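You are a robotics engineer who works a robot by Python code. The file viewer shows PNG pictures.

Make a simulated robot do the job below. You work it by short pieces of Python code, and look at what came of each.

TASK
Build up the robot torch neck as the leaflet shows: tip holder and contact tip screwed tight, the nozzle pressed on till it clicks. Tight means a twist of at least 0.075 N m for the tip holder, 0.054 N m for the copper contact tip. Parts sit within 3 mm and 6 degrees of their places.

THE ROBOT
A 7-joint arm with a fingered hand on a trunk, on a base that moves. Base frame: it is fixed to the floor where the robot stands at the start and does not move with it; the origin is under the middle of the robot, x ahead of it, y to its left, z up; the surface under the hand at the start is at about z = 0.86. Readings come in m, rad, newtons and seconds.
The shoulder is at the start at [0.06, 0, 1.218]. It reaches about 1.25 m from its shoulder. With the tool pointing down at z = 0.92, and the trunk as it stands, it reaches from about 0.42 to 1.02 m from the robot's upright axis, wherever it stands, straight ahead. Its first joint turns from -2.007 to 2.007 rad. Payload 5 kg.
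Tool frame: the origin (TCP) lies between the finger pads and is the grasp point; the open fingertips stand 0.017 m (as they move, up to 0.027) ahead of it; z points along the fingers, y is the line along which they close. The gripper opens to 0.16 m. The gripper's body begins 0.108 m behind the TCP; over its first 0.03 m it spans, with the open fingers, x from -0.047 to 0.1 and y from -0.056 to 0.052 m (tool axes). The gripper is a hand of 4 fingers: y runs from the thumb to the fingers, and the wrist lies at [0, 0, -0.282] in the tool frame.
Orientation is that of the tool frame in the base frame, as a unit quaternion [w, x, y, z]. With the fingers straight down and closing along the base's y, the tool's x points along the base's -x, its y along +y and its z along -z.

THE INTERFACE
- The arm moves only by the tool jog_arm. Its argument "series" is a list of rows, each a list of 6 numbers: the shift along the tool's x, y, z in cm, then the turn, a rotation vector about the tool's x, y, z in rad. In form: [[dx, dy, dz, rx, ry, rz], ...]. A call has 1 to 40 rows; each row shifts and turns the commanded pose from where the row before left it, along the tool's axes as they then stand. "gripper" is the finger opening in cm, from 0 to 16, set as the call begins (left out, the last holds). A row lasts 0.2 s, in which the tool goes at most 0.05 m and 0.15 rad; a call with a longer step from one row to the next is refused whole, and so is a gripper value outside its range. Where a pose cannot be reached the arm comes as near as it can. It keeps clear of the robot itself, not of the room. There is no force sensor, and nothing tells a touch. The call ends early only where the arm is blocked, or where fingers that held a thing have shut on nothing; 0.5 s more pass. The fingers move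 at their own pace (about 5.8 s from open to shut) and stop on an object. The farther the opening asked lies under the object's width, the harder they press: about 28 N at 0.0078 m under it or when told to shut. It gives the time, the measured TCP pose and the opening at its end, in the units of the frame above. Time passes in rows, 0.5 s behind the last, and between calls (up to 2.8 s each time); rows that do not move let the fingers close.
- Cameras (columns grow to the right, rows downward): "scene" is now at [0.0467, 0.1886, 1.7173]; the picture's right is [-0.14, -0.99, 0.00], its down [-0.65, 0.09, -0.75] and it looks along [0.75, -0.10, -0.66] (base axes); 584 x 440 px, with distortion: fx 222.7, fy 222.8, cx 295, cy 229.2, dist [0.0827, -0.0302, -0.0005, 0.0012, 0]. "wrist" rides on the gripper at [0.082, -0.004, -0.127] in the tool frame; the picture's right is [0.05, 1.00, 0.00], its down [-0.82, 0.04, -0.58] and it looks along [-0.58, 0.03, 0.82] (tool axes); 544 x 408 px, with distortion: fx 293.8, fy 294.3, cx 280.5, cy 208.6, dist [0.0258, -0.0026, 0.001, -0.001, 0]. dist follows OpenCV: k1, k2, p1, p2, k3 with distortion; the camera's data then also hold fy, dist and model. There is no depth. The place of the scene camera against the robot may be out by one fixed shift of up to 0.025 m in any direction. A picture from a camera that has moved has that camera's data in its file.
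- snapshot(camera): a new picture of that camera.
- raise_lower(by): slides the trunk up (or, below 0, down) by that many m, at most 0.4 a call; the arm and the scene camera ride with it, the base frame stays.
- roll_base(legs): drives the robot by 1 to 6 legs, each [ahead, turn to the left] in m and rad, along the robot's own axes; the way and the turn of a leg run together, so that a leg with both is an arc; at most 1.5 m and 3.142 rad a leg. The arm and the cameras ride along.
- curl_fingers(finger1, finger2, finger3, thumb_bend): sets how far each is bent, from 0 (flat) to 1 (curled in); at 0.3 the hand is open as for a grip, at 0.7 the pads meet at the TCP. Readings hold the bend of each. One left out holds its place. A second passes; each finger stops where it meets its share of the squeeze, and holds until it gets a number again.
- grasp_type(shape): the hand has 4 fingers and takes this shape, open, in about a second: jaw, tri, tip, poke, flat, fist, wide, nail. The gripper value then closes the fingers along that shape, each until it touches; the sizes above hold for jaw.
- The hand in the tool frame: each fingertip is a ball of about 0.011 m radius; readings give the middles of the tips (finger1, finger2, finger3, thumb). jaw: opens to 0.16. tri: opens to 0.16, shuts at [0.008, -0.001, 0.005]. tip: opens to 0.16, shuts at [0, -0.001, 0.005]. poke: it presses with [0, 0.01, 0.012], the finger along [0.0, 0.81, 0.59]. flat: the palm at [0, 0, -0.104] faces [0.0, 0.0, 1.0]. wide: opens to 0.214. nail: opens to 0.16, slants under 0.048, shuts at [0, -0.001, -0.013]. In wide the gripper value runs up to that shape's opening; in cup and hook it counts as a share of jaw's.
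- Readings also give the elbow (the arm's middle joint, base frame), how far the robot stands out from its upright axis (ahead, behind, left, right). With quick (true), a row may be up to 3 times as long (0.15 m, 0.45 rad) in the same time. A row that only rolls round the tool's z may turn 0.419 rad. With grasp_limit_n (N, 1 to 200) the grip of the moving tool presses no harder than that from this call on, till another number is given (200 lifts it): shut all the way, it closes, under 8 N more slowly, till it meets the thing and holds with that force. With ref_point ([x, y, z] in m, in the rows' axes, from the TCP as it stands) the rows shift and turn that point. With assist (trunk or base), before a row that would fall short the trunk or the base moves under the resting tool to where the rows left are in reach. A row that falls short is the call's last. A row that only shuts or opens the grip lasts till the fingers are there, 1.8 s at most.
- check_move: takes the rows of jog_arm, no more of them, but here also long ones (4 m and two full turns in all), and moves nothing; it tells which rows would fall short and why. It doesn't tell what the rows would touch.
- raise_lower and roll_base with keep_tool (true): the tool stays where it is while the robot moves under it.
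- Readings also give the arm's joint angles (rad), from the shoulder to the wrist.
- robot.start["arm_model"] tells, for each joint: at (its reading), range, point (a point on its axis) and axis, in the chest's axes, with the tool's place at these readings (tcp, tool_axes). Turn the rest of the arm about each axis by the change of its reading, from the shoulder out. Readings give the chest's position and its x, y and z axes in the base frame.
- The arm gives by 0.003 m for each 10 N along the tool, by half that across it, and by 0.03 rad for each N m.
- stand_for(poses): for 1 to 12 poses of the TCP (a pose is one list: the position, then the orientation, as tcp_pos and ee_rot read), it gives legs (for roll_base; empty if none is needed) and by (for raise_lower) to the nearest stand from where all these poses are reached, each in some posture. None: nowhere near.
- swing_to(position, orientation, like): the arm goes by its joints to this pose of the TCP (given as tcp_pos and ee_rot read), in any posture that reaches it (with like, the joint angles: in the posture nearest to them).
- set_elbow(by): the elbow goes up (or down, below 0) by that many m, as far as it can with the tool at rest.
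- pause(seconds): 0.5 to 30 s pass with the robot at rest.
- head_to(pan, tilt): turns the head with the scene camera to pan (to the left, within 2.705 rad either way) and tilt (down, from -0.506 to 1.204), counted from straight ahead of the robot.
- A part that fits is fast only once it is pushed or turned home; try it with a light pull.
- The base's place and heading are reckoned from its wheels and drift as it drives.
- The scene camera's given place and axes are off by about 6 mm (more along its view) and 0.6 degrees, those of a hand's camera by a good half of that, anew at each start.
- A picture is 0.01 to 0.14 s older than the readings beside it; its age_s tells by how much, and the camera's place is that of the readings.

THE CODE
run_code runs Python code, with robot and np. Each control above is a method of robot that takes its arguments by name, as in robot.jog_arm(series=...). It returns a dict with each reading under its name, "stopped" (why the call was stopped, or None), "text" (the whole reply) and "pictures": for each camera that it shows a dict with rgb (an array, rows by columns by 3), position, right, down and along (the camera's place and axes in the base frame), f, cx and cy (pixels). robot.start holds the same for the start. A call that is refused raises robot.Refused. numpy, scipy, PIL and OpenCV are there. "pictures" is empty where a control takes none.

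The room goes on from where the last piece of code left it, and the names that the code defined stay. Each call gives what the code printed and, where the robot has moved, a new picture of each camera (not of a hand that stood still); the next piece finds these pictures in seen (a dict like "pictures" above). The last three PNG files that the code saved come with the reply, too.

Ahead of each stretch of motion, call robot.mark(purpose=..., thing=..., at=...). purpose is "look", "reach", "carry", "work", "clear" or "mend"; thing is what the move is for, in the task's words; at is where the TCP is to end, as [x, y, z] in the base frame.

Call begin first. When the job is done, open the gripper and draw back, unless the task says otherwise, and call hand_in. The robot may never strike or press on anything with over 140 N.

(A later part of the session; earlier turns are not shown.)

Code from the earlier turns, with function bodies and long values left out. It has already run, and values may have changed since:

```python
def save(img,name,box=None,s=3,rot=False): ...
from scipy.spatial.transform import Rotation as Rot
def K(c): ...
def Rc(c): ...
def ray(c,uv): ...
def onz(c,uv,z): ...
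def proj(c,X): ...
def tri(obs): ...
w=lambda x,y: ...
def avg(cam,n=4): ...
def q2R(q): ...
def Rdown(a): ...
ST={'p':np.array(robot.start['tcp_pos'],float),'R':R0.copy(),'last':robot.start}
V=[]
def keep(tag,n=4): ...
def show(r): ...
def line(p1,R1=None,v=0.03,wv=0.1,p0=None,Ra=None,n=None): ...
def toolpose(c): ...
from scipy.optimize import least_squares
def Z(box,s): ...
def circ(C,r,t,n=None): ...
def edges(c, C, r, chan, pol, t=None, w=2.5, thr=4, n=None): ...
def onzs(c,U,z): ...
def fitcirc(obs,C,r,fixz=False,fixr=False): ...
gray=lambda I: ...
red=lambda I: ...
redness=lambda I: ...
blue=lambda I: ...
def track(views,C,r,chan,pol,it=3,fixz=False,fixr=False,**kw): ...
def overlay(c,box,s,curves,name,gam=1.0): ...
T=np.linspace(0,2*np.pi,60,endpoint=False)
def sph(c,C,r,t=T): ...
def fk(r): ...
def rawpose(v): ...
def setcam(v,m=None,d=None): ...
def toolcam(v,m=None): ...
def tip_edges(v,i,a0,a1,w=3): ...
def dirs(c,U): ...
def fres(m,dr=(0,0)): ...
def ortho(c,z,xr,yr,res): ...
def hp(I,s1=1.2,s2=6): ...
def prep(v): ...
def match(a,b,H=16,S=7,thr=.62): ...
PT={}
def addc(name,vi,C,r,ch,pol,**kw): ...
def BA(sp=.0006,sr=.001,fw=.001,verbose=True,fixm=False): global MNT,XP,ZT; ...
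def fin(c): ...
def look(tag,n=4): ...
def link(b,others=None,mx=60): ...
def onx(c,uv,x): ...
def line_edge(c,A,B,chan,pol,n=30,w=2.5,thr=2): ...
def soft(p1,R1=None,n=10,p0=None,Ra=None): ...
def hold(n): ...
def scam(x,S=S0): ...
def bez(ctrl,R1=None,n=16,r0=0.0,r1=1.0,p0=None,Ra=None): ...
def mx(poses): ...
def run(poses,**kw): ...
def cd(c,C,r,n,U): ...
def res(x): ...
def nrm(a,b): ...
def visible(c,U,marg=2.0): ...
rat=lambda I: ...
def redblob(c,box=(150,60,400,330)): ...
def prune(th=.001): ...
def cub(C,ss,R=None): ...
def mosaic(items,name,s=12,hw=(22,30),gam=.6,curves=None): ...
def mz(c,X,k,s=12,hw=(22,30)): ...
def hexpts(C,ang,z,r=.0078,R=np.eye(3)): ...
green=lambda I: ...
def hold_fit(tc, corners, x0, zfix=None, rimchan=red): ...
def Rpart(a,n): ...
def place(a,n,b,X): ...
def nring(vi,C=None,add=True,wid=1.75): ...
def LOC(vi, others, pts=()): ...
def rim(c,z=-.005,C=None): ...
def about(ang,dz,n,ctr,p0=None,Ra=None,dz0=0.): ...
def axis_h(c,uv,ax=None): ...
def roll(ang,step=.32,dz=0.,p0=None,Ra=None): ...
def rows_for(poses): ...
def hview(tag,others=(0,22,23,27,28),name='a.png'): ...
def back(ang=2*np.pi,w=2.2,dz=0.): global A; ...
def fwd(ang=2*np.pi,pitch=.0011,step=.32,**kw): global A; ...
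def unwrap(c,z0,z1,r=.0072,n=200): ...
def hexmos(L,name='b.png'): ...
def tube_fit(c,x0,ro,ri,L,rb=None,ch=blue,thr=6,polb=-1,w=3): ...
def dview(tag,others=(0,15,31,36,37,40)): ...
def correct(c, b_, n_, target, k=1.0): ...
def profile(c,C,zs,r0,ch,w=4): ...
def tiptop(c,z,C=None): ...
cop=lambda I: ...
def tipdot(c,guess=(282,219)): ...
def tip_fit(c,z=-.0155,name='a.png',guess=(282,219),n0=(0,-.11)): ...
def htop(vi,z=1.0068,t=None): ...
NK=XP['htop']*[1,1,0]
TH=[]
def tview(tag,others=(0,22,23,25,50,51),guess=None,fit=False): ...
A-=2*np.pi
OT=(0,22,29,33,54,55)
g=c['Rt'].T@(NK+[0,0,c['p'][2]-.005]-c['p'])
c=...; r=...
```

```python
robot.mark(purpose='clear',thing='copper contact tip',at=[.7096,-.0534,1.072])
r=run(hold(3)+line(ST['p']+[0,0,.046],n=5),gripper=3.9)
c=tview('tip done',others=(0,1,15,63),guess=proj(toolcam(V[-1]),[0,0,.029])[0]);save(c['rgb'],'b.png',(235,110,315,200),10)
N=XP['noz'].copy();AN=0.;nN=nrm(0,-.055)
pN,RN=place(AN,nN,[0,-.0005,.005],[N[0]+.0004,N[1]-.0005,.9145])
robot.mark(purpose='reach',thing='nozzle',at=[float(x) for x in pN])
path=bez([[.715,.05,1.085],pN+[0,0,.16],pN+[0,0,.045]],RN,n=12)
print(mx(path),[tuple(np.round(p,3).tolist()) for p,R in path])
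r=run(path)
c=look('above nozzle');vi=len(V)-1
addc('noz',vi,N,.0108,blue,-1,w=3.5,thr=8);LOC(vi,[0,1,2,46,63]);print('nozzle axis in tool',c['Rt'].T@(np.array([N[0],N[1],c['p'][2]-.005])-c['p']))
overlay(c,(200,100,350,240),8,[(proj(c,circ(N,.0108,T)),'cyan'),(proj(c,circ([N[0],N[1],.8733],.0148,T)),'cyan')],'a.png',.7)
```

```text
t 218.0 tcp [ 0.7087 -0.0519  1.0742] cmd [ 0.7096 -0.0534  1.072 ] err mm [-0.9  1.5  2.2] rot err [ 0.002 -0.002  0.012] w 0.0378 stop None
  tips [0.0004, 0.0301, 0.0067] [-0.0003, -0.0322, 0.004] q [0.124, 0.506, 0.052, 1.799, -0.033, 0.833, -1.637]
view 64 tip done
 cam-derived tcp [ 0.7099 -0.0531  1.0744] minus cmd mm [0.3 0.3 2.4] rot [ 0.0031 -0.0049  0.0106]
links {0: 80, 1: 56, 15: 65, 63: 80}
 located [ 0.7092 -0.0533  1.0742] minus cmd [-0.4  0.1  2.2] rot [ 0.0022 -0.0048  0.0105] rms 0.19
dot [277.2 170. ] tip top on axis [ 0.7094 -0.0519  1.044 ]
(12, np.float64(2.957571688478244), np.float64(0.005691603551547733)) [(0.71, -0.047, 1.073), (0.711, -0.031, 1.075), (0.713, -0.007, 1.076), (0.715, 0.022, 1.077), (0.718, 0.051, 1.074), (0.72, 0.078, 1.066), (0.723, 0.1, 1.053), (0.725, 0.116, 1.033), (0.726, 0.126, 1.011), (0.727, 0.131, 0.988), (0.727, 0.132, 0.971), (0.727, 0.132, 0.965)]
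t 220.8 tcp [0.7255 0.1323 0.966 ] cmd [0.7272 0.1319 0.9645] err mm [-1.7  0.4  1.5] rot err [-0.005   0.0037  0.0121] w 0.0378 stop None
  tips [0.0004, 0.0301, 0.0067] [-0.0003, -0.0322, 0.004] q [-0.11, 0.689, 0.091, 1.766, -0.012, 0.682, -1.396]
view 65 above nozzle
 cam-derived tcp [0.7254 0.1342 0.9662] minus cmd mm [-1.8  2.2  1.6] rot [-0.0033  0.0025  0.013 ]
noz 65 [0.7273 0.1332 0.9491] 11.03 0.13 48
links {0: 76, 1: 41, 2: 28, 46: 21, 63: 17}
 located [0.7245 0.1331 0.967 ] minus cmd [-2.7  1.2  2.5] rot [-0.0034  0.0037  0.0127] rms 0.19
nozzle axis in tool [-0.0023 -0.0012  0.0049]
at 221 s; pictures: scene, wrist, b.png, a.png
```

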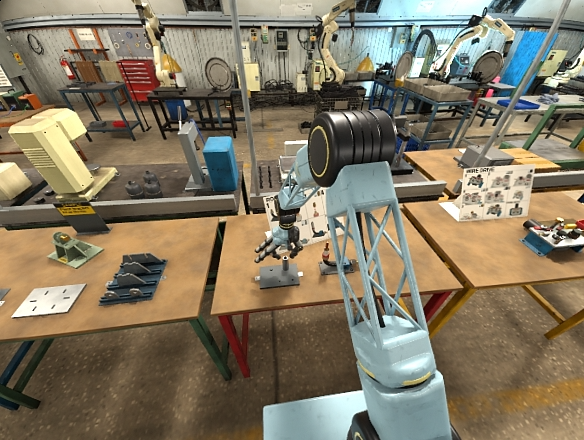

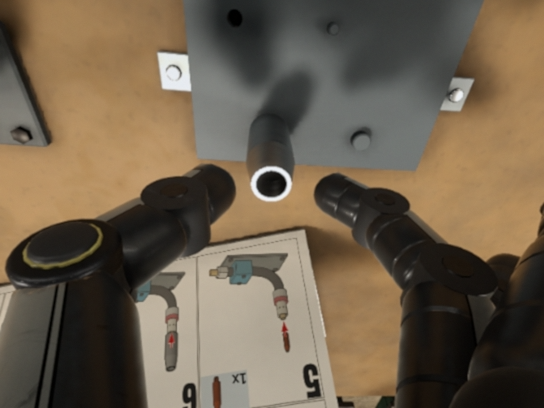

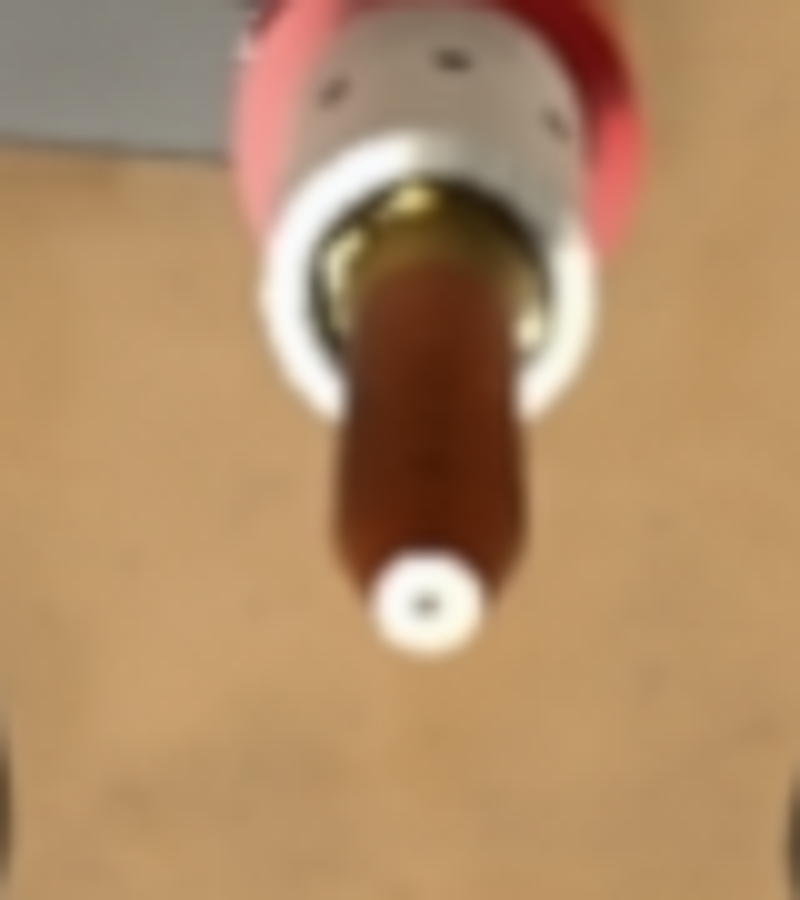

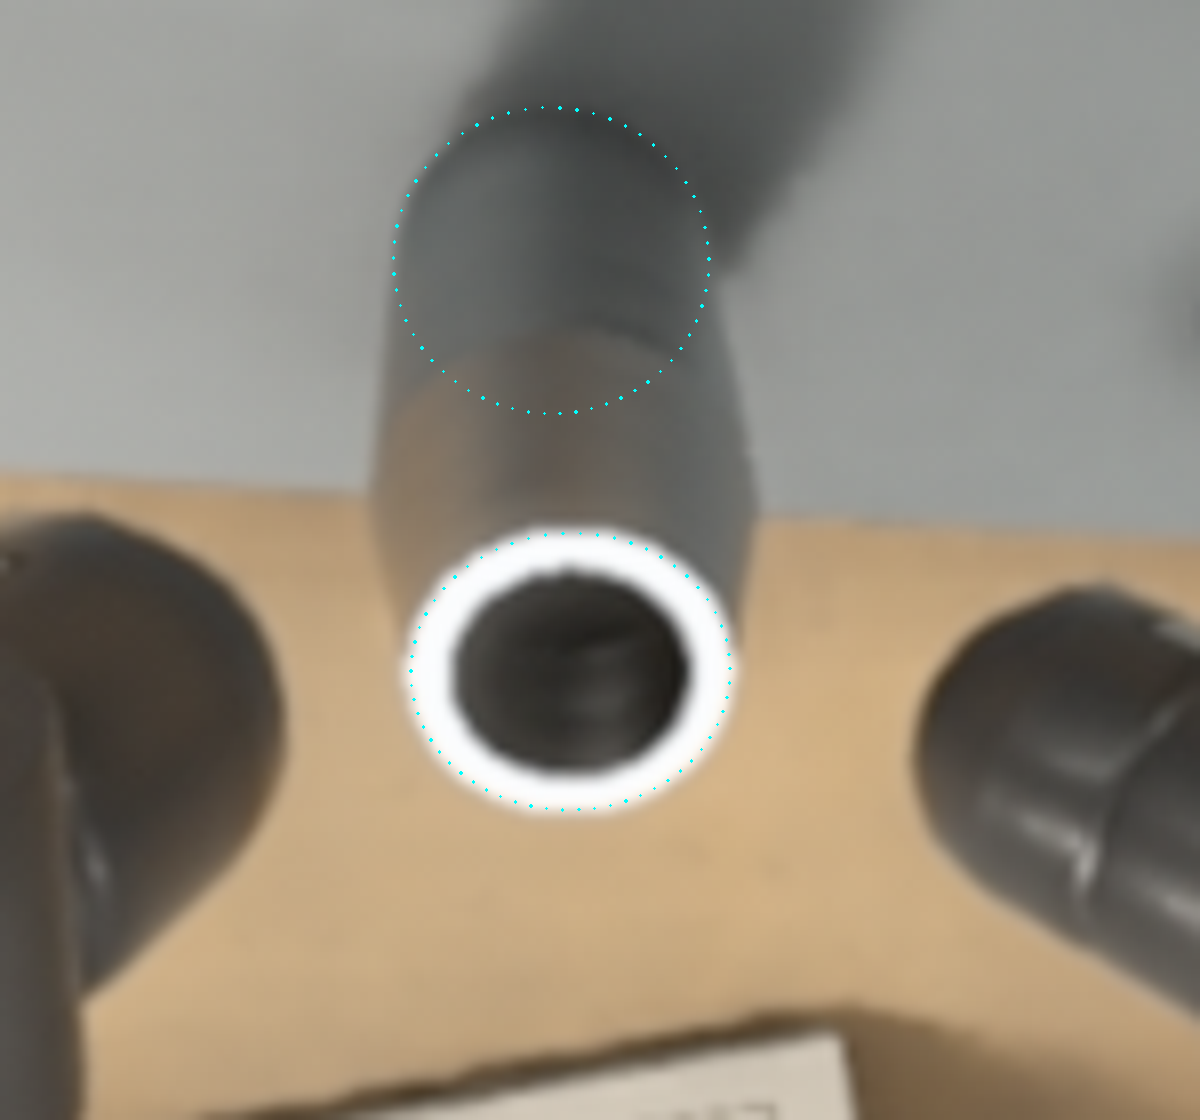

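```python
ST['R']=Rot.from_rotvec([0,0,.0115]).as_matrix()@ST['R'];ST['p']=ST['p']+[-.0026,.0008,.002]
pN,RN=place(AN,nN,[0,-.0006,.005],[N[0],N[1],.9145])
r=run(soft(pN,RN,n=7))
c=look('at nozzle');vi=len(V)-1
addc('noz',vi,N,.0108,blue,-1,w=4.5,thr=8);LOC(vi,[0,1,2,46,65]);g=c['Rt'].T@(np.array([N[0],N[1],c['p'][2]-.005])-c['p']);print('nozzle axis in tool',g)
if abs(g[0])<.001 and abs(g[1]+.0005)<.0013:
    r=run(hold(1),gripper=0,grasp_limit_n=7.5)
    c=look('nozzle gripped');vi=len(V)-1;LOC(vi,[0,2,65,66])
print('top in tool',c['Rt'].T@(N-c['p']))
overlay(c,(215,125,335,280),7,[(proj(c,circ(N,.0108,T)),'cyan'),(proj(c,circ([N[0],N[1],.8733],.0148,T)),'cyan')],'a.png',.7)
```

```text
t 222.4 tcp [0.7265 0.133  0.9191] cmd [0.7268 0.1325 0.9195] err mm [-0.3  0.5 -0.4] rot err [-0.005  -0.0042  0.0059] w 0.0378 stop None
  tips [0.0004, 0.0301, 0.0067] [-0.0003, -0.0322, 0.004] q [-0.112, 0.759, 0.087, 1.766, -0.021, 0.606, -1.384]
view 66 at nozzle
 cam-derived tcp [0.7272 0.132  0.9194] minus cmd mm [ 0.4 -0.5 -0.2] rot [-0.0063 -0.0038  0.0047]
noz 66 [0.7264 0.132  0.9491] 10.87 1.16 41
links {0: 38, 1: 24, 2: 20, 46: 15, 65: 38}
 located [0.727  0.1322 0.9201] minus cmd [ 0.2 -0.3  0.6] rot [-0.0052 -0.004   0.0037] rms 0.21
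nozzle axis in tool [ 0.0002 -0.0002  0.005 ]
t 223.9 tcp [0.7266 0.133  0.9187] cmd [0.7268 0.1325 0.9195] err mm [-0.2  0.5 -0.8] rot err [-0.005  -0.0042  0.0059] w 0.0255 stop None
  tips [-0.0007, 0.0216, 0.0062] [-0.0003, -0.0258, 0.0037] q [-0.112, 0.759, 0.087, 1.766, -0.021, 0.604, -1.384]
view 67 nozzle gripped
 cam-derived tcp [0.7272 0.132  0.919 ] minus cmd mm [ 0.4 -0.5 -0.6] rot [-0.0063 -0.0039  0.0048]
links {0: 29, 2: 11, 65: 29, 66: 29}
 located [0.7271 0.1324 0.9196] minus cmd [ 0.3 -0.2  0.1] rot [-0.006  -0.0048  0.0034] rms 0.17
top in tool [ 0.0001  0.0013 -0.0294]
at 224 s; pictures: scene, wrist, a.png
```

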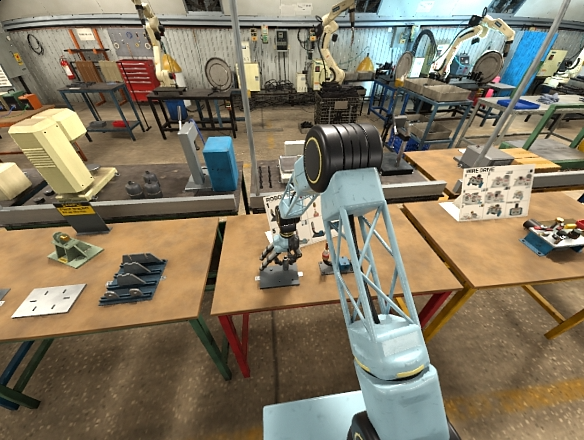

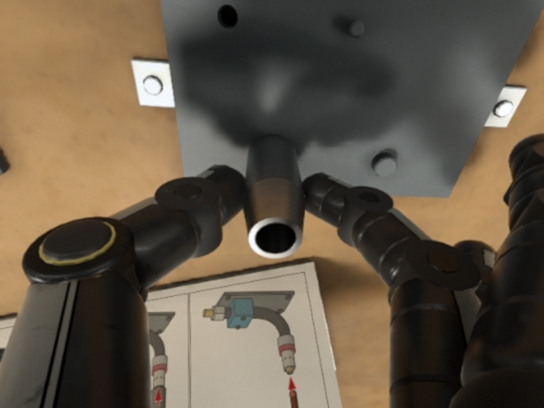

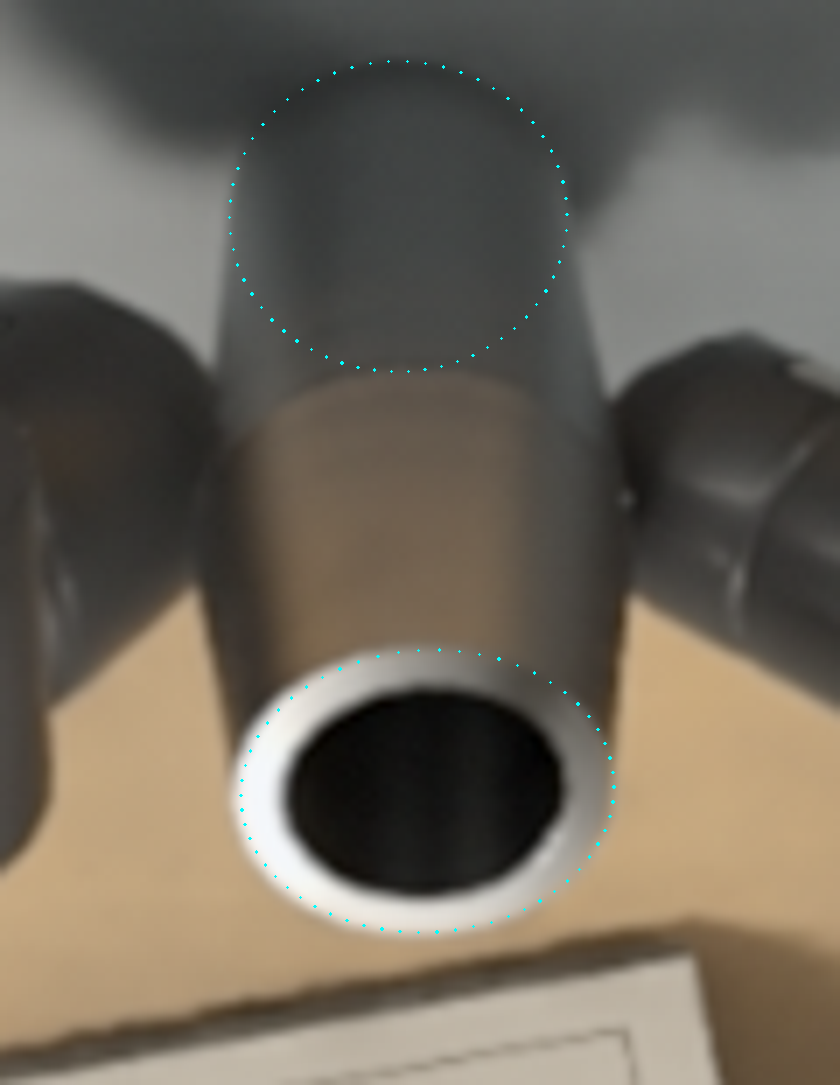

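```python
del PT['noz'][66]
NL=.076
def noz_fit(c,z=-.0294,x0=None,name='a.png',polb=1,chb=red):
    tc=toolcam(c);x=np.array([0,.0012,z,0,-.05]) if x0 is None else np.array(x0,float)
    for it in range(5):
        n=nrm(x[3],x[4]);ww=5 if it<2 else 2.5
        U1=edges(tc,x[:3],.008,gray,1,n=n,w=ww,thr=5)
        U3=edges(tc,x[:3]+n*NL,.0148,chb,polb,n=n,w=ww,t=np.linspace(-1.5,1.5,40),thr=5)
        f=least_squares(lambda y:np.r_[cd(tc,y[:3],y[5],nrm(*y[3:5]),U1),cd(tc,y[:3]+nrm(*y[3:5])*NL,.0148+y[6],nrm(*y[3:5]),U3),(y[2]-z)*5000,y[6]*5000],np.r_[x,.008,0],x_scale=[1e-3]*3+[.1]*2+[1e-3]*2,loss='soft_l1',f_scale=.2);x=f.x[:5]
    n=nrm(*x[3:5]);t_,b_=x[:3],x[:3]+n*NL
    print('top',t_,'axis',n,'bottom',b_,'r',f.x[5:],'rms',f.fun.std().round(2),len(U1),len(U3))
    print('base: bottom',c['p']+c['Rt']@b_,'top',c['p']+c['Rt']@t_,'axis',c['Rt']@n)
    overlay(c,(215,95,335,275),6.5,[(proj(tc,circ(t_,.008,T,n)),'lime'),(proj(tc,circ(b_,.0148,T,n)),'lime'),(U3,'red'),(proj(c,circ(NK+[0,0,.961],.016,T)),'cyan'),(proj(c,circ(NK+[0,0,.999],.0116,T[::2])),'cyan')],name,.7)
    return t_,n,b_
robot.mark(purpose='carry',thing='nozzle',at=[.7094,-.0519,1.016])
p0=ST['p'].copy()
r=run([(p0+[0,0,z],ST['R']) for z in(0,.003,.010,.020)],gripper=0,grasp_limit_n=14)
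if r['width']>.023 and not r['stopped']:
    path=bez([p0+[0,0,.18],[.72,.07,1.135],[.7094,-.0517,1.108]],None,n=15);print(mx(path),[tuple(np.round(p,3).tolist()) for p,R in path])
    r=run(path)
c=look('nozzle above neck');vi=len(V)-1;LOC(vi,[0,1,15,63,64]);tN,nN,bN=noz_fit(c)
```

```text
t 225.2 tcp [0.7269 0.132  0.9366] cmd [0.7268 0.1325 0.9395] err mm [ 0.1 -0.5 -2.9] rot err [-0.005  -0.0042  0.0059] w 0.0246 stop None
  tips [0.0001, 0.0214, 0.0056] [0.0, -0.0253, 0.0045] q [-0.106, 0.731, 0.091, 1.768, -0.021, 0.634, -1.384]
(15, np.float64(2.821941921102555), np.float64(0.0)) [(0.727, 0.133, 0.946), (0.727, 0.132, 0.962), (0.727, 0.131, 0.985), (0.726, 0.127, 1.013), (0.725, 0.12, 1.04), (0.724, 0.109, 1.065), (0.723, 0.095, 1.086), (0.721, 0.076, 1.101), (0.719, 0.055, 1.111), (0.717, 0.031, 1.115), (0.715, 0.007, 1.116), (0.713, -0.016, 1.114), (0.711, -0.034, 1.111), (0.71, -0.047, 1.109), (0.709, -0.052, 1.108)]
t 228.6 tcp [ 0.7093 -0.0532  1.1076] cmd [ 0.7094 -0.0517  1.108 ] err mm [-0.1 -1.5 -0.4] rot err [-0.003   0.0018  0.0061] w 0.0246 stop None
  tips [0.0001, 0.0214, 0.0056] [0.0, -0.0253, 0.0045] q [0.166, 0.475, 0.082, 1.772, 0.019, 0.904, -1.681]
view 68 nozzle above neck
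 cam-derived tcp [ 0.7089 -0.0518  1.1089] minus cmd mm [-0.5 -0.1  0.9] rot [-0.001   0.0001  0.0029]
links {0: 62, 1: 35, 15: 73, 63: 80, 64: 80}
 located [ 0.7094 -0.0521  1.1075] minus cmd [-0.  -0.4 -0.5] rot [-0.0011  0.0003  0.0035] rms 0.19
top [ 0.0001  0.0013 -0.0294] axis [ 0.0039 -0.0468  0.9989] bottom [ 0.0004 -0.0022  0.0465] r [ 0.0083 -0.    ] rms 0.19 48 34
base: bottom [ 0.7089 -0.0519  1.061 ] top [ 0.7092 -0.0524  1.137 ] axis [-0.0042  0.0071 -1.    ]
at 229 s; pictures: scene, wrist, a.png
```

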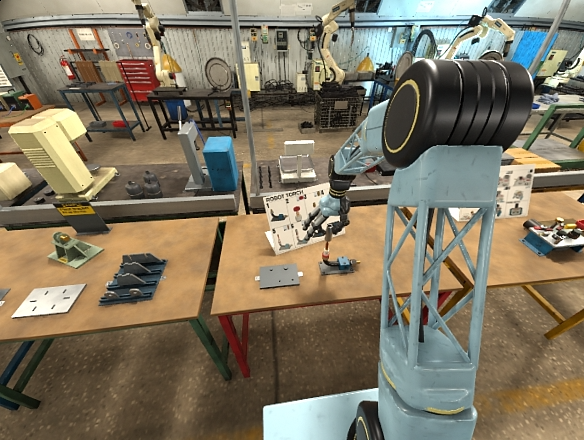

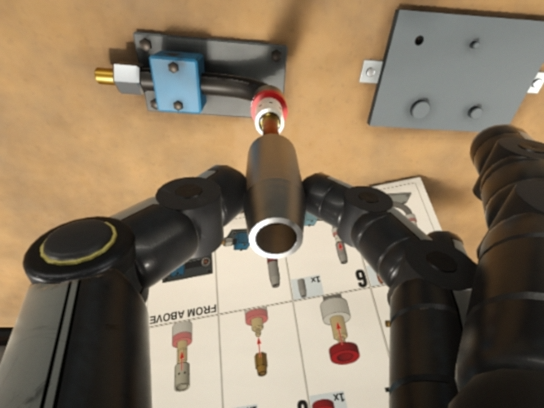

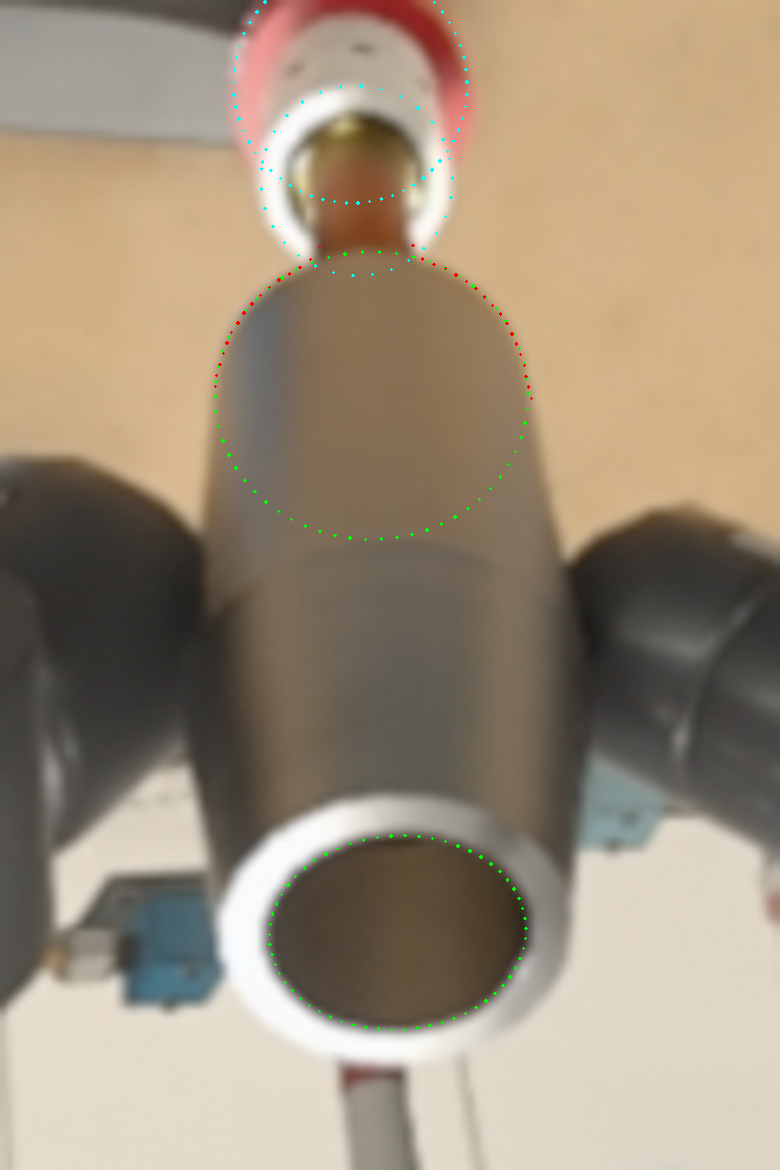

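```python
cc=avg('wrist',10)[0];save(cc['rgb'],'a.png',(145,285,395,408),6,True)
zq=Z((230,125),10)
for vi_,u in[(60,(474,160)),(63,(478,215))]:
    o,d=ray(V[vi_],zq(*u));q=o[:2]-NK[:2];a_=d[:2]@d[:2];b_=2*q@d[:2];t=(-b_-np.sqrt(b_*b_-4*a_*(q@q-.0116**2)))/2/a_;print('hole z',(o+t*d)[2])
for vi_ in(64,68,50):
    d=NK-V[vi_]['position'];a=np.arctan2(d[1],d[0])+np.pi
    print(track([V[vi_]],NK+[0,0,.999],.0084,blue,1,fixz=True,fixr=True,t=a+np.linspace(-2,2,40),thr=10)[:3])
```

```text
hole z 0.9843059331932855
hole z 0.9840350604722911
(array([ 0.7091, -0.0522,  0.999 ]), np.float64(0.0084), np.float64(0.4434886358320559))
(array([ 0.7091, -0.0522,  0.999 ]), np.float64(0.0084), np.float64(0.6153467700855909))
(array([ 0.7093, -0.0522,  0.999 ]), np.float64(0.0084), np.float64(0.2580332736438479))
at 229 s; pictures: a.png
```

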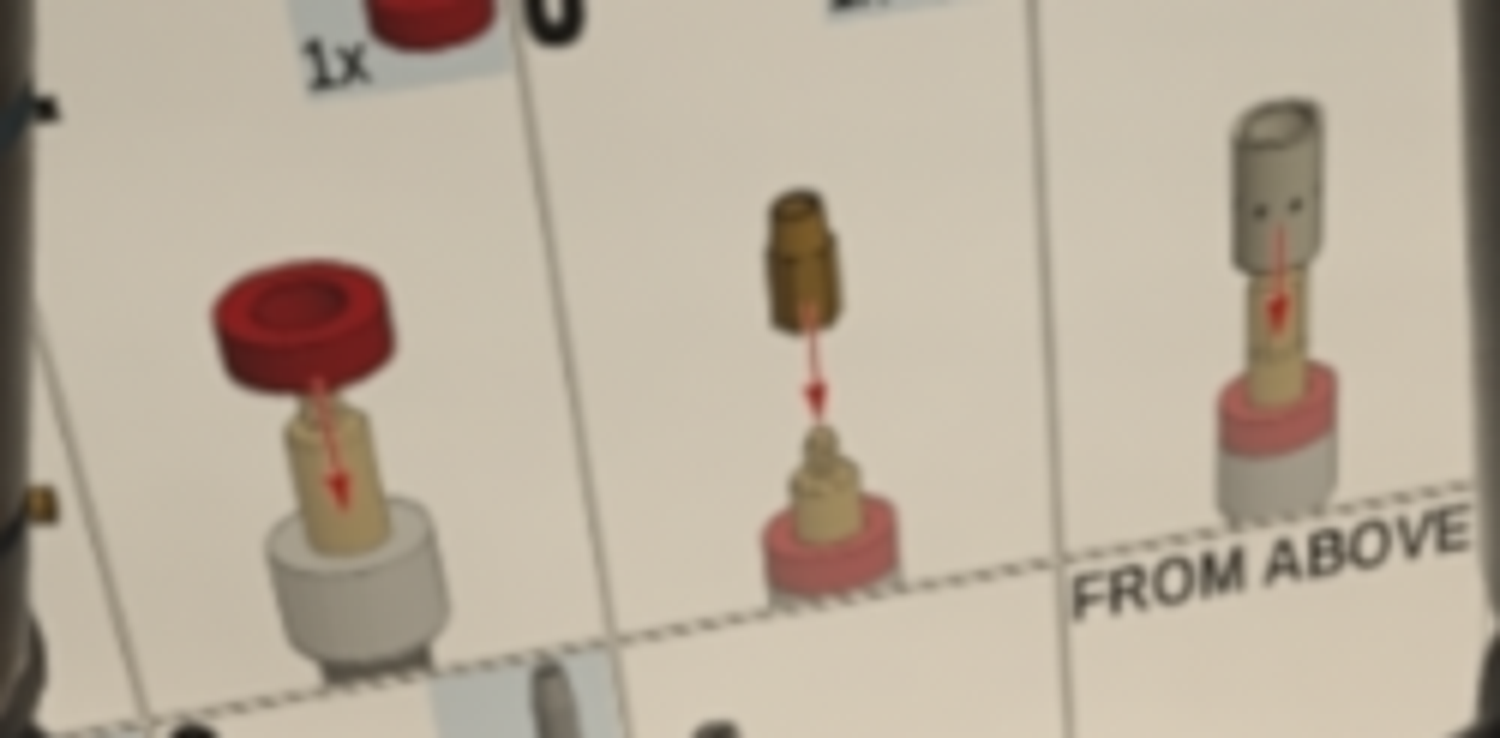

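```python
DC=np.array([.7093,-.0521,0])
p,R=correct(c,bN,nN,DC+[0,0,1.0035],.7)
r=run(soft(p,R,n=10))
def nview(tag,z=-.0294,**kw):
    c=look(tag,6);vi=len(V)-1;LOC(vi,[0,15,63,64,68]);return (c,)+noz_fit(c,z,**kw)
c,tN,nN,bN=nview('nozzle over diffuser')
```

```text
t 231.1 tcp [ 0.7111 -0.0518  1.0494] cmd [ 0.7096 -0.0517  1.0505] err mm [ 1.5 -0.1 -1.1] rot err [-0.     -0.0012  0.0059] w 0.0246 stop None
  tips [0.0001, 0.0214, 0.0056] [0.0, -0.0253, 0.0045] q [0.166, 0.543, 0.084, 1.808, 0.01, 0.792, -1.676]
view 69 nozzle over diffuser
 cam-derived tcp [ 0.7113 -0.051   1.0504] minus cmd mm [ 1.6  0.7 -0.2] rot [ 0.0013 -0.0018  0.0049]
links {0: 40, 15: 48, 63: 80, 64: 80, 68: 80}
 located [ 0.711  -0.0515  1.0502] minus cmd [ 1.3  0.2 -0.4] rot [ 0.0017 -0.0027  0.0035] rms 0.18
top [ 0.0002  0.0013 -0.0294] axis [ 0.003  -0.0464  0.9989] bottom [ 0.0004 -0.0022  0.0465] r [ 0.0082 -0.    ] rms 0.08 48 40
base: bottom [ 0.7108 -0.0514  1.0036] top [ 0.7106 -0.0518  1.0796] axis [ 0.0026  0.0053 -1.    ]
at 231 s; pictures: scene, wrist, a.png
```

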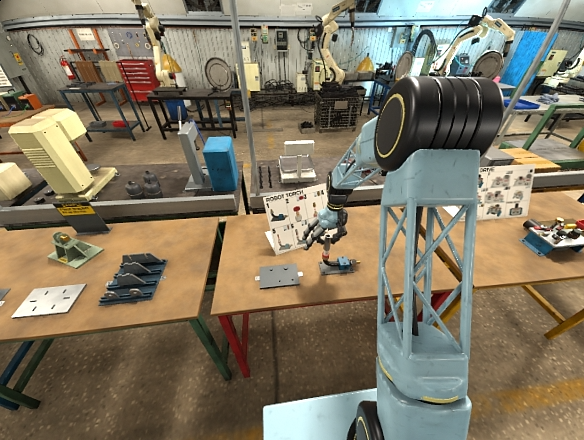

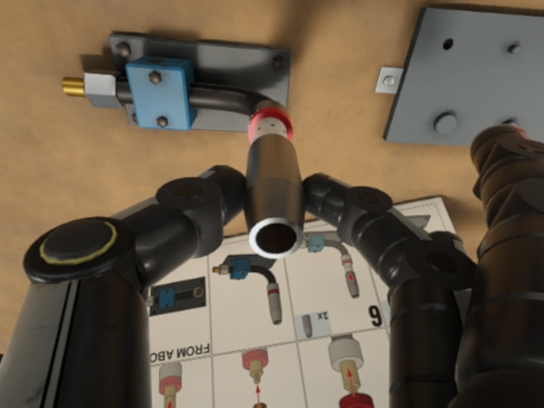

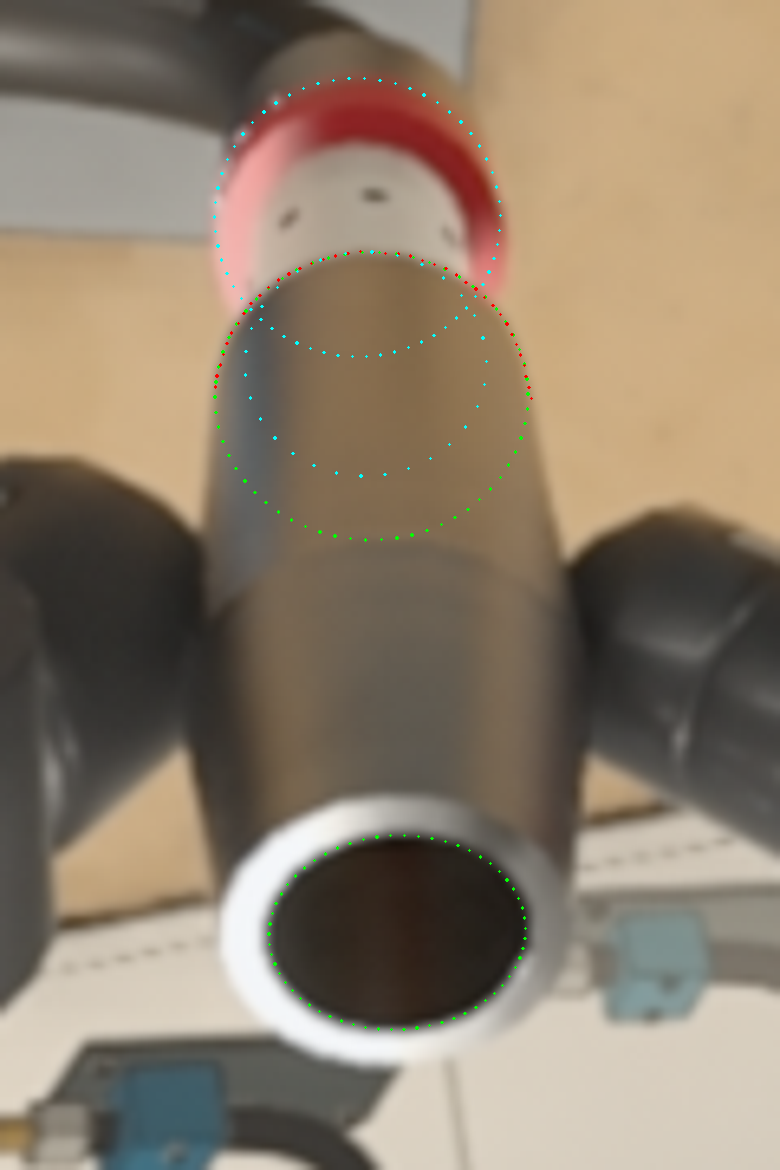

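```python
p,R=correct(c,bN,nN,DC+[0,0,1.001],0)
r=run(line(p,R,n=2))
c,tN,nN,bN=nview('nozzle lined up')
e=(c['p']+c['Rt']@bN-DC)*[1,1,0];print(e)
if np.linalg.norm(e)<.0008:
    p1=ST['p']-e*.7
    r=run(line(p1+[0,0,-.007],n=4,p0=p1))
    c,tN,nN,bN=nview('nozzle on diffuser')
```

```text
t 231.7 tcp [ 0.7087 -0.0524  1.0456] cmd [ 0.7081 -0.0524  1.0479] err mm [ 0.6  0.  -2.3] rot err [-0.     -0.0012  0.0059] w 0.0246 stop None
  tips [0.0001, 0.0214, 0.0056] [0.0, -0.0253, 0.0045] q [0.168, 0.541, 0.084, 1.815, 0.01, 0.785, -1.679]
view 70 nozzle lined up
 cam-derived tcp [ 0.7076 -0.0525  1.047 ] minus cmd mm [-0.5 -0.  -0.9] rot [ 0.0027 -0.0023  0.0034]
links {0: 41, 15: 44, 63: 80, 64: 80, 68: 80}
 located [ 0.7082 -0.0525  1.0478] minus cmd [ 0.1 -0.1 -0.2] rot [ 0.0019 -0.0039  0.0037] rms 0.19
top [ 0.0001  0.0013 -0.0294] axis [ 0.0038 -0.0461  0.9989] bottom [ 0.0004 -0.0022  0.0465] r [ 0.0082 -0.    ] rms 0.11 48 39
base: bottom [ 0.7081 -0.0523  1.0012] top [ 0.7079 -0.0527  1.0772] axis [ 0.003   0.0058 -1.    ]
[-0.0012 -0.0002  0.    ]
at 232 s; pictures: scene, wrist, a.png
```

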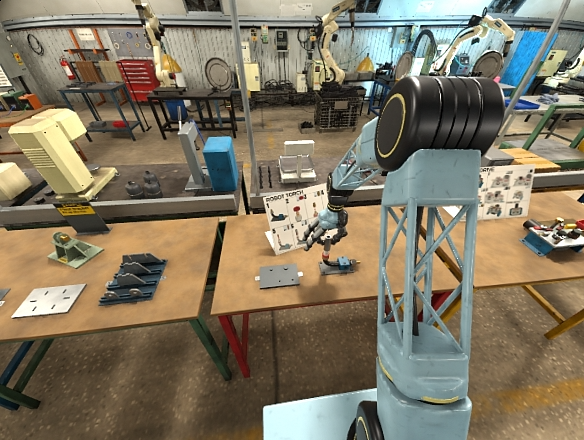

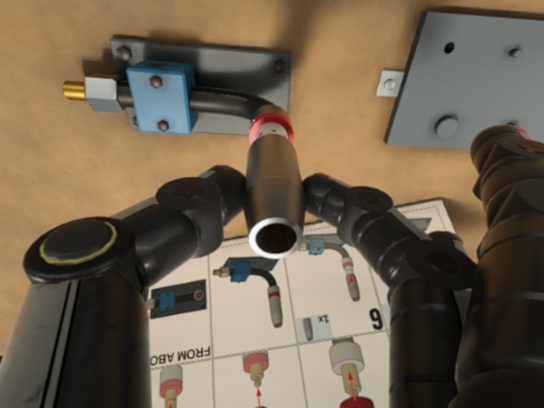

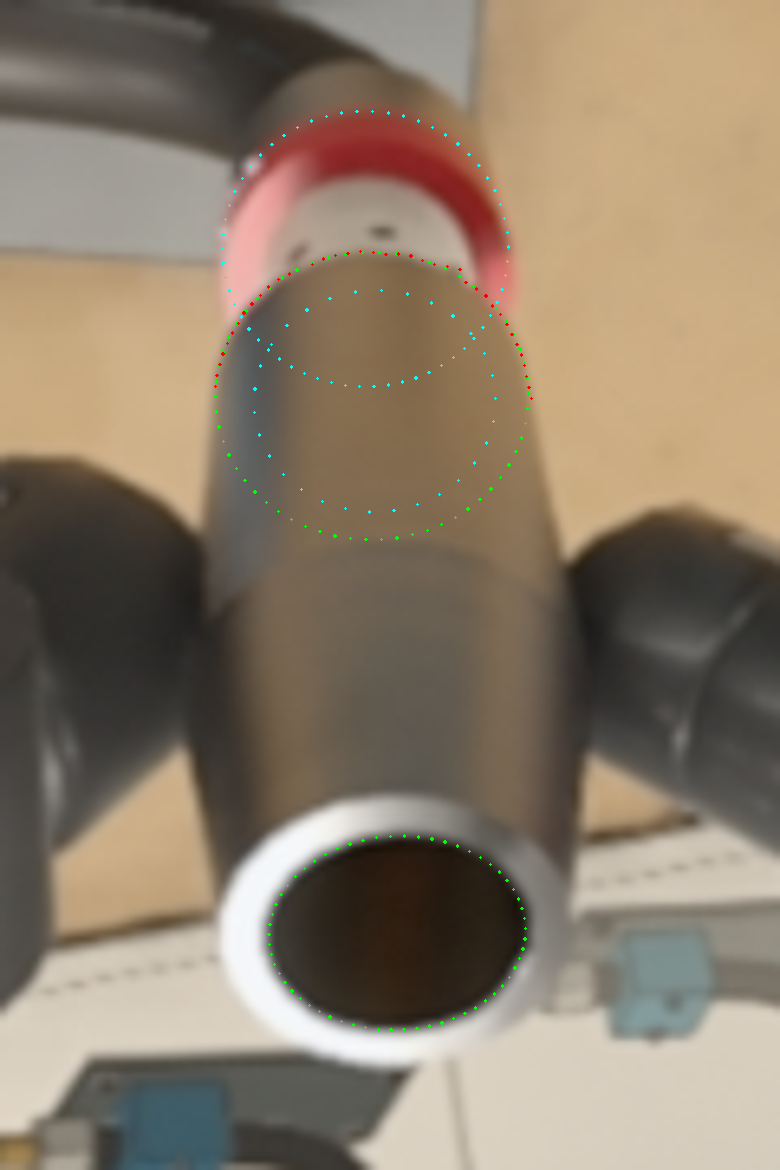

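```python
p1=ST['p']+[.0008,.0001,0]
r=run([(p1,ST['R'])]+line(p1+[0,0,-.006],n=5,p0=p1))
c,tN,nN,bN=nview('nozzle on diffuser')
```

```text
t 233.4 tcp [ 0.7083 -0.0526  1.0417] cmd [ 0.7089 -0.0523  1.0419] err mm [-0.6 -0.3 -0.2] rot err [-0.     -0.0012  0.0059] w 0.0242 stop None
  tips [-0.0002, 0.0224, 0.0066] [0.0, -0.0253, 0.0045] q [0.152, 0.548, 0.063, 1.815, 0.024, 0.778, -1.691]
view 71 nozzle on diffuser
 cam-derived tcp [ 0.7081 -0.0537  1.0423] minus cmd mm [-0.8 -1.3  0.4] rot [ 0.0017 -0.0027  0.0037]
links {0: 40, 15: 44, 63: 80, 64: 80, 68: 80}
 located [ 0.7088 -0.0532  1.0418] minus cmd [-0.1 -0.8 -0.1] rot [ 0.0024 -0.0041  0.0036] rms 0.2
top [ 0.0005  0.0018 -0.0294] axis [-0.0053 -0.0554  0.9985] bottom [ 0.0001 -0.0024  0.0465] r [ 0.0082 -0.    ] rms 0.18 48 39
base: bottom [ 0.709  -0.0531  0.9953] top [ 0.7081 -0.0529  1.0713] axis [ 0.0123 -0.003  -0.9999]
at 233 s; pictures: scene, wrist, a.png
```

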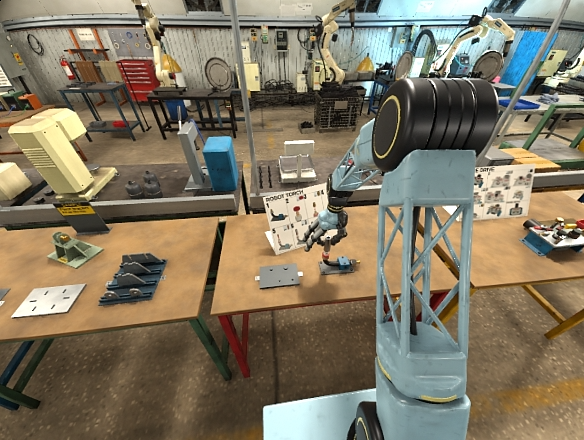

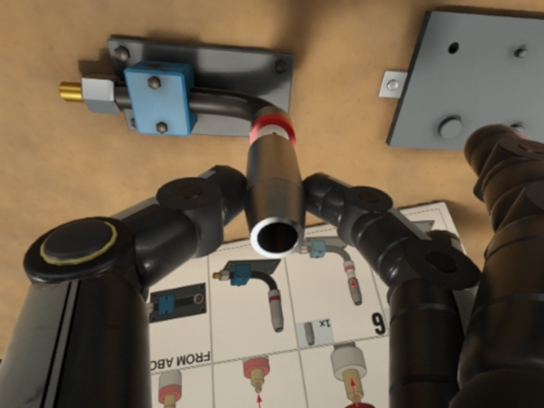

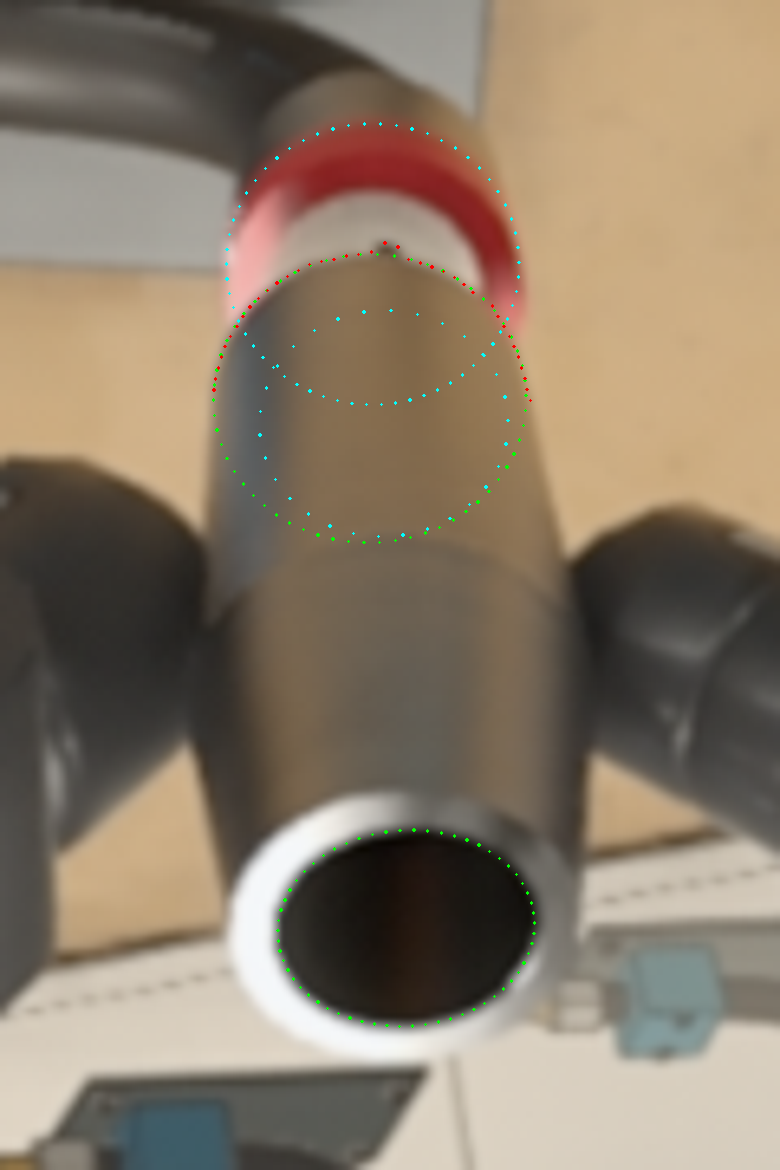

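```python
robot.mark(purpose='work',thing='nozzle',at=[.7094,-.0519,1.0155])
p1=ST['p']+[.0005,.0007,-.001]
r=run([(p1,ST['R'])]+line(p1+[0,0,-.017],n=7,p0=p1),gripper=0,grasp_limit_n=26)
c,tN,nN,bN=nview('nozzle near catch')
```

```text
t 235.2 tcp [ 0.7103 -0.0522  1.0251] cmd [ 0.7094 -0.0516  1.0239] err mm [ 0.9 -0.6  1.2] rot err [-0.     -0.0032  0.0058] w 0.0236 stop None
  tips [0.0003, 0.0217, 0.0063] [0.0, -0.0238, 0.0032] q [0.152, 0.571, 0.065, 1.82, 0.023, 0.75, -1.689]
view 72 nozzle near catch
 cam-derived tcp [ 0.71   -0.0512  1.0264] minus cmd mm [0.6 0.4 2.4] rot [ 0.0006 -0.0035  0.0035]
links {0: 35, 15: 36, 63: 80, 64: 80, 68: 80}
 located [ 0.71   -0.0517  1.0258] minus cmd [ 0.6 -0.1  1.9] rot [ 0.0013 -0.0039  0.0035] rms 0.19
top [-0.0003  0.0023 -0.0294] axis [ 0.0051 -0.0596  0.9982] bottom [ 0.0001 -0.0023  0.0465] r [0.0082 0.0001] rms 0.34 48 31
base: bottom [ 0.7102 -0.0516  0.9793] top [ 0.71   -0.051   1.0553] axis [ 0.0018 -0.0083 -1.    ]
at 235 s; pictures: scene, wrist, a.png
```

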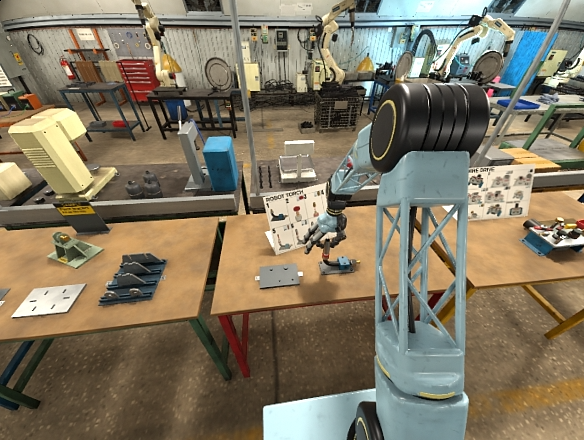

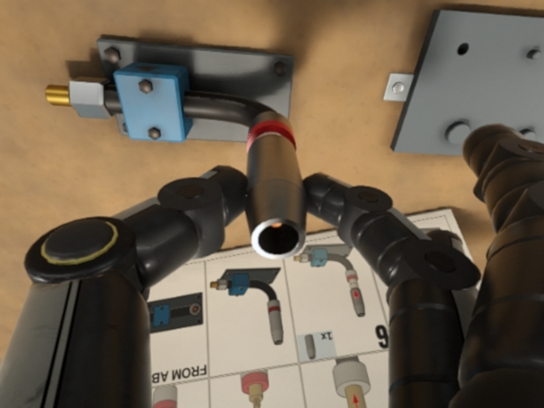

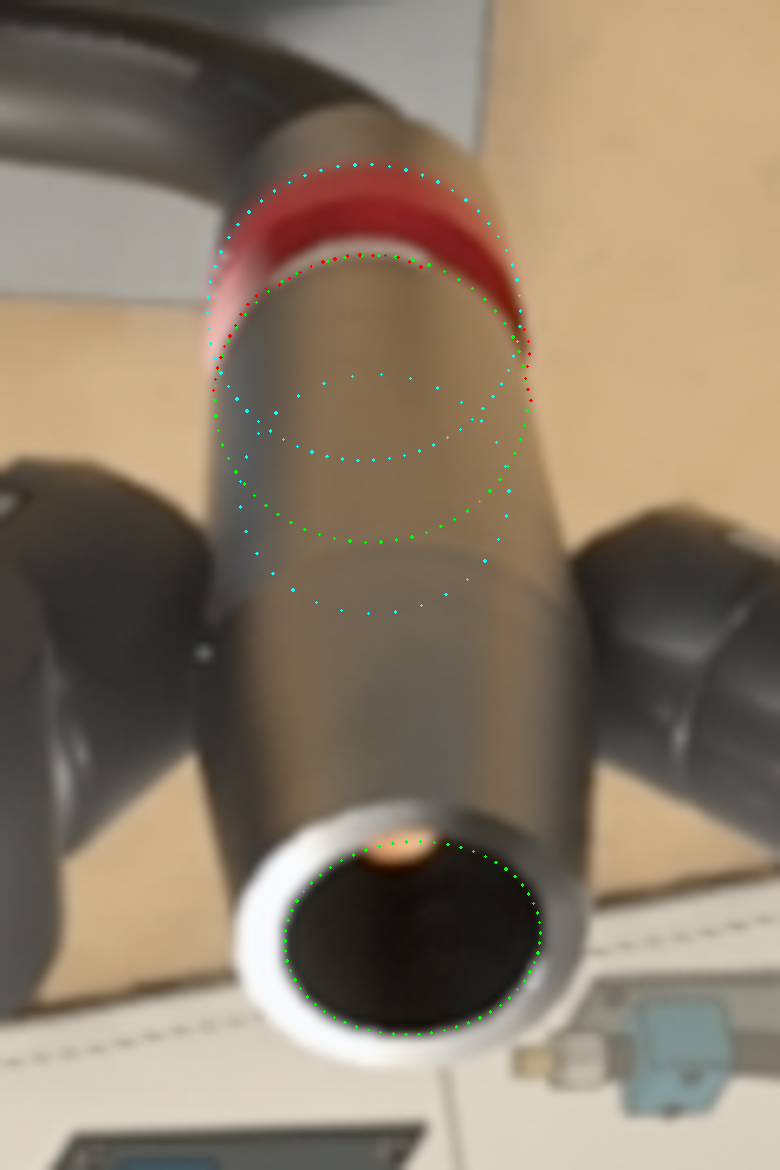

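```python
def ntop(c):
    X=NK+[0,0,c['p'][2]+.030]
    for it in range(2):
        d=NK-c['position'];a=np.arctan2(d[1],d[0])
        o=track([c],X,.0109,blue,-1,fixz=True,w=4,thr=5,t=a+np.linspace(-2.2,2.2,44));h=axis_h(c,proj(c,o[0])[0]);X=h
    print('nozzle top on axis',h,round(o[1]*1e3,2),round(o[2],2));return h
ntop(c)
r=run(line([ST['p'][0]-.0003,ST['p'][1]-.0003,1.0115],n=8))
c,tN,nN,bN=nview('nozzle pressed');ntop(c)
```

```text
nozzle top on axis [ 0.7092 -0.0505  1.056 ] 11.5 0.97
t 236.9 tcp [ 0.7096 -0.0526  1.016 ] cmd [ 0.7091 -0.0519  1.0115] err mm [ 0.5 -0.7  4.5] rot err [-0.     -0.0032  0.0058] w 0.0237 stop None
  tips [-0.0003, 0.0223, 0.0061] [0.0, -0.0238, 0.0032] q [0.154, 0.583, 0.066, 1.824, 0.021, 0.733, -1.689]
view 73 nozzle pressed
 cam-derived tcp [ 0.7104 -0.0532  1.017 ] minus cmd mm [ 1.3 -1.3  5.5] rot [ 0.0019 -0.0051  0.0039]
links {0: 34, 15: 33, 63: 73, 64: 72, 68: 73}
 located [ 0.7098 -0.052   1.0167] minus cmd [ 0.7 -0.1  5.2] rot [ 0.0019 -0.005   0.0031] rms 0.15
top [-0.0006  0.0027 -0.0294] axis [ 0.0358 -0.0571  0.9977] bottom [ 0.0021 -0.0016  0.0464] r [0.0085 0.    ] rms 0.22 48 39
base: bottom [ 0.708  -0.0513  0.9703] top [ 0.7102 -0.0509  1.0463] axis [-0.0278 -0.0053 -0.9996]
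nozzle top on axis [ 0.7094 -0.0521  1.0479] 9.92 0.62
at 237 s; pictures: scene, wrist, a.png
```

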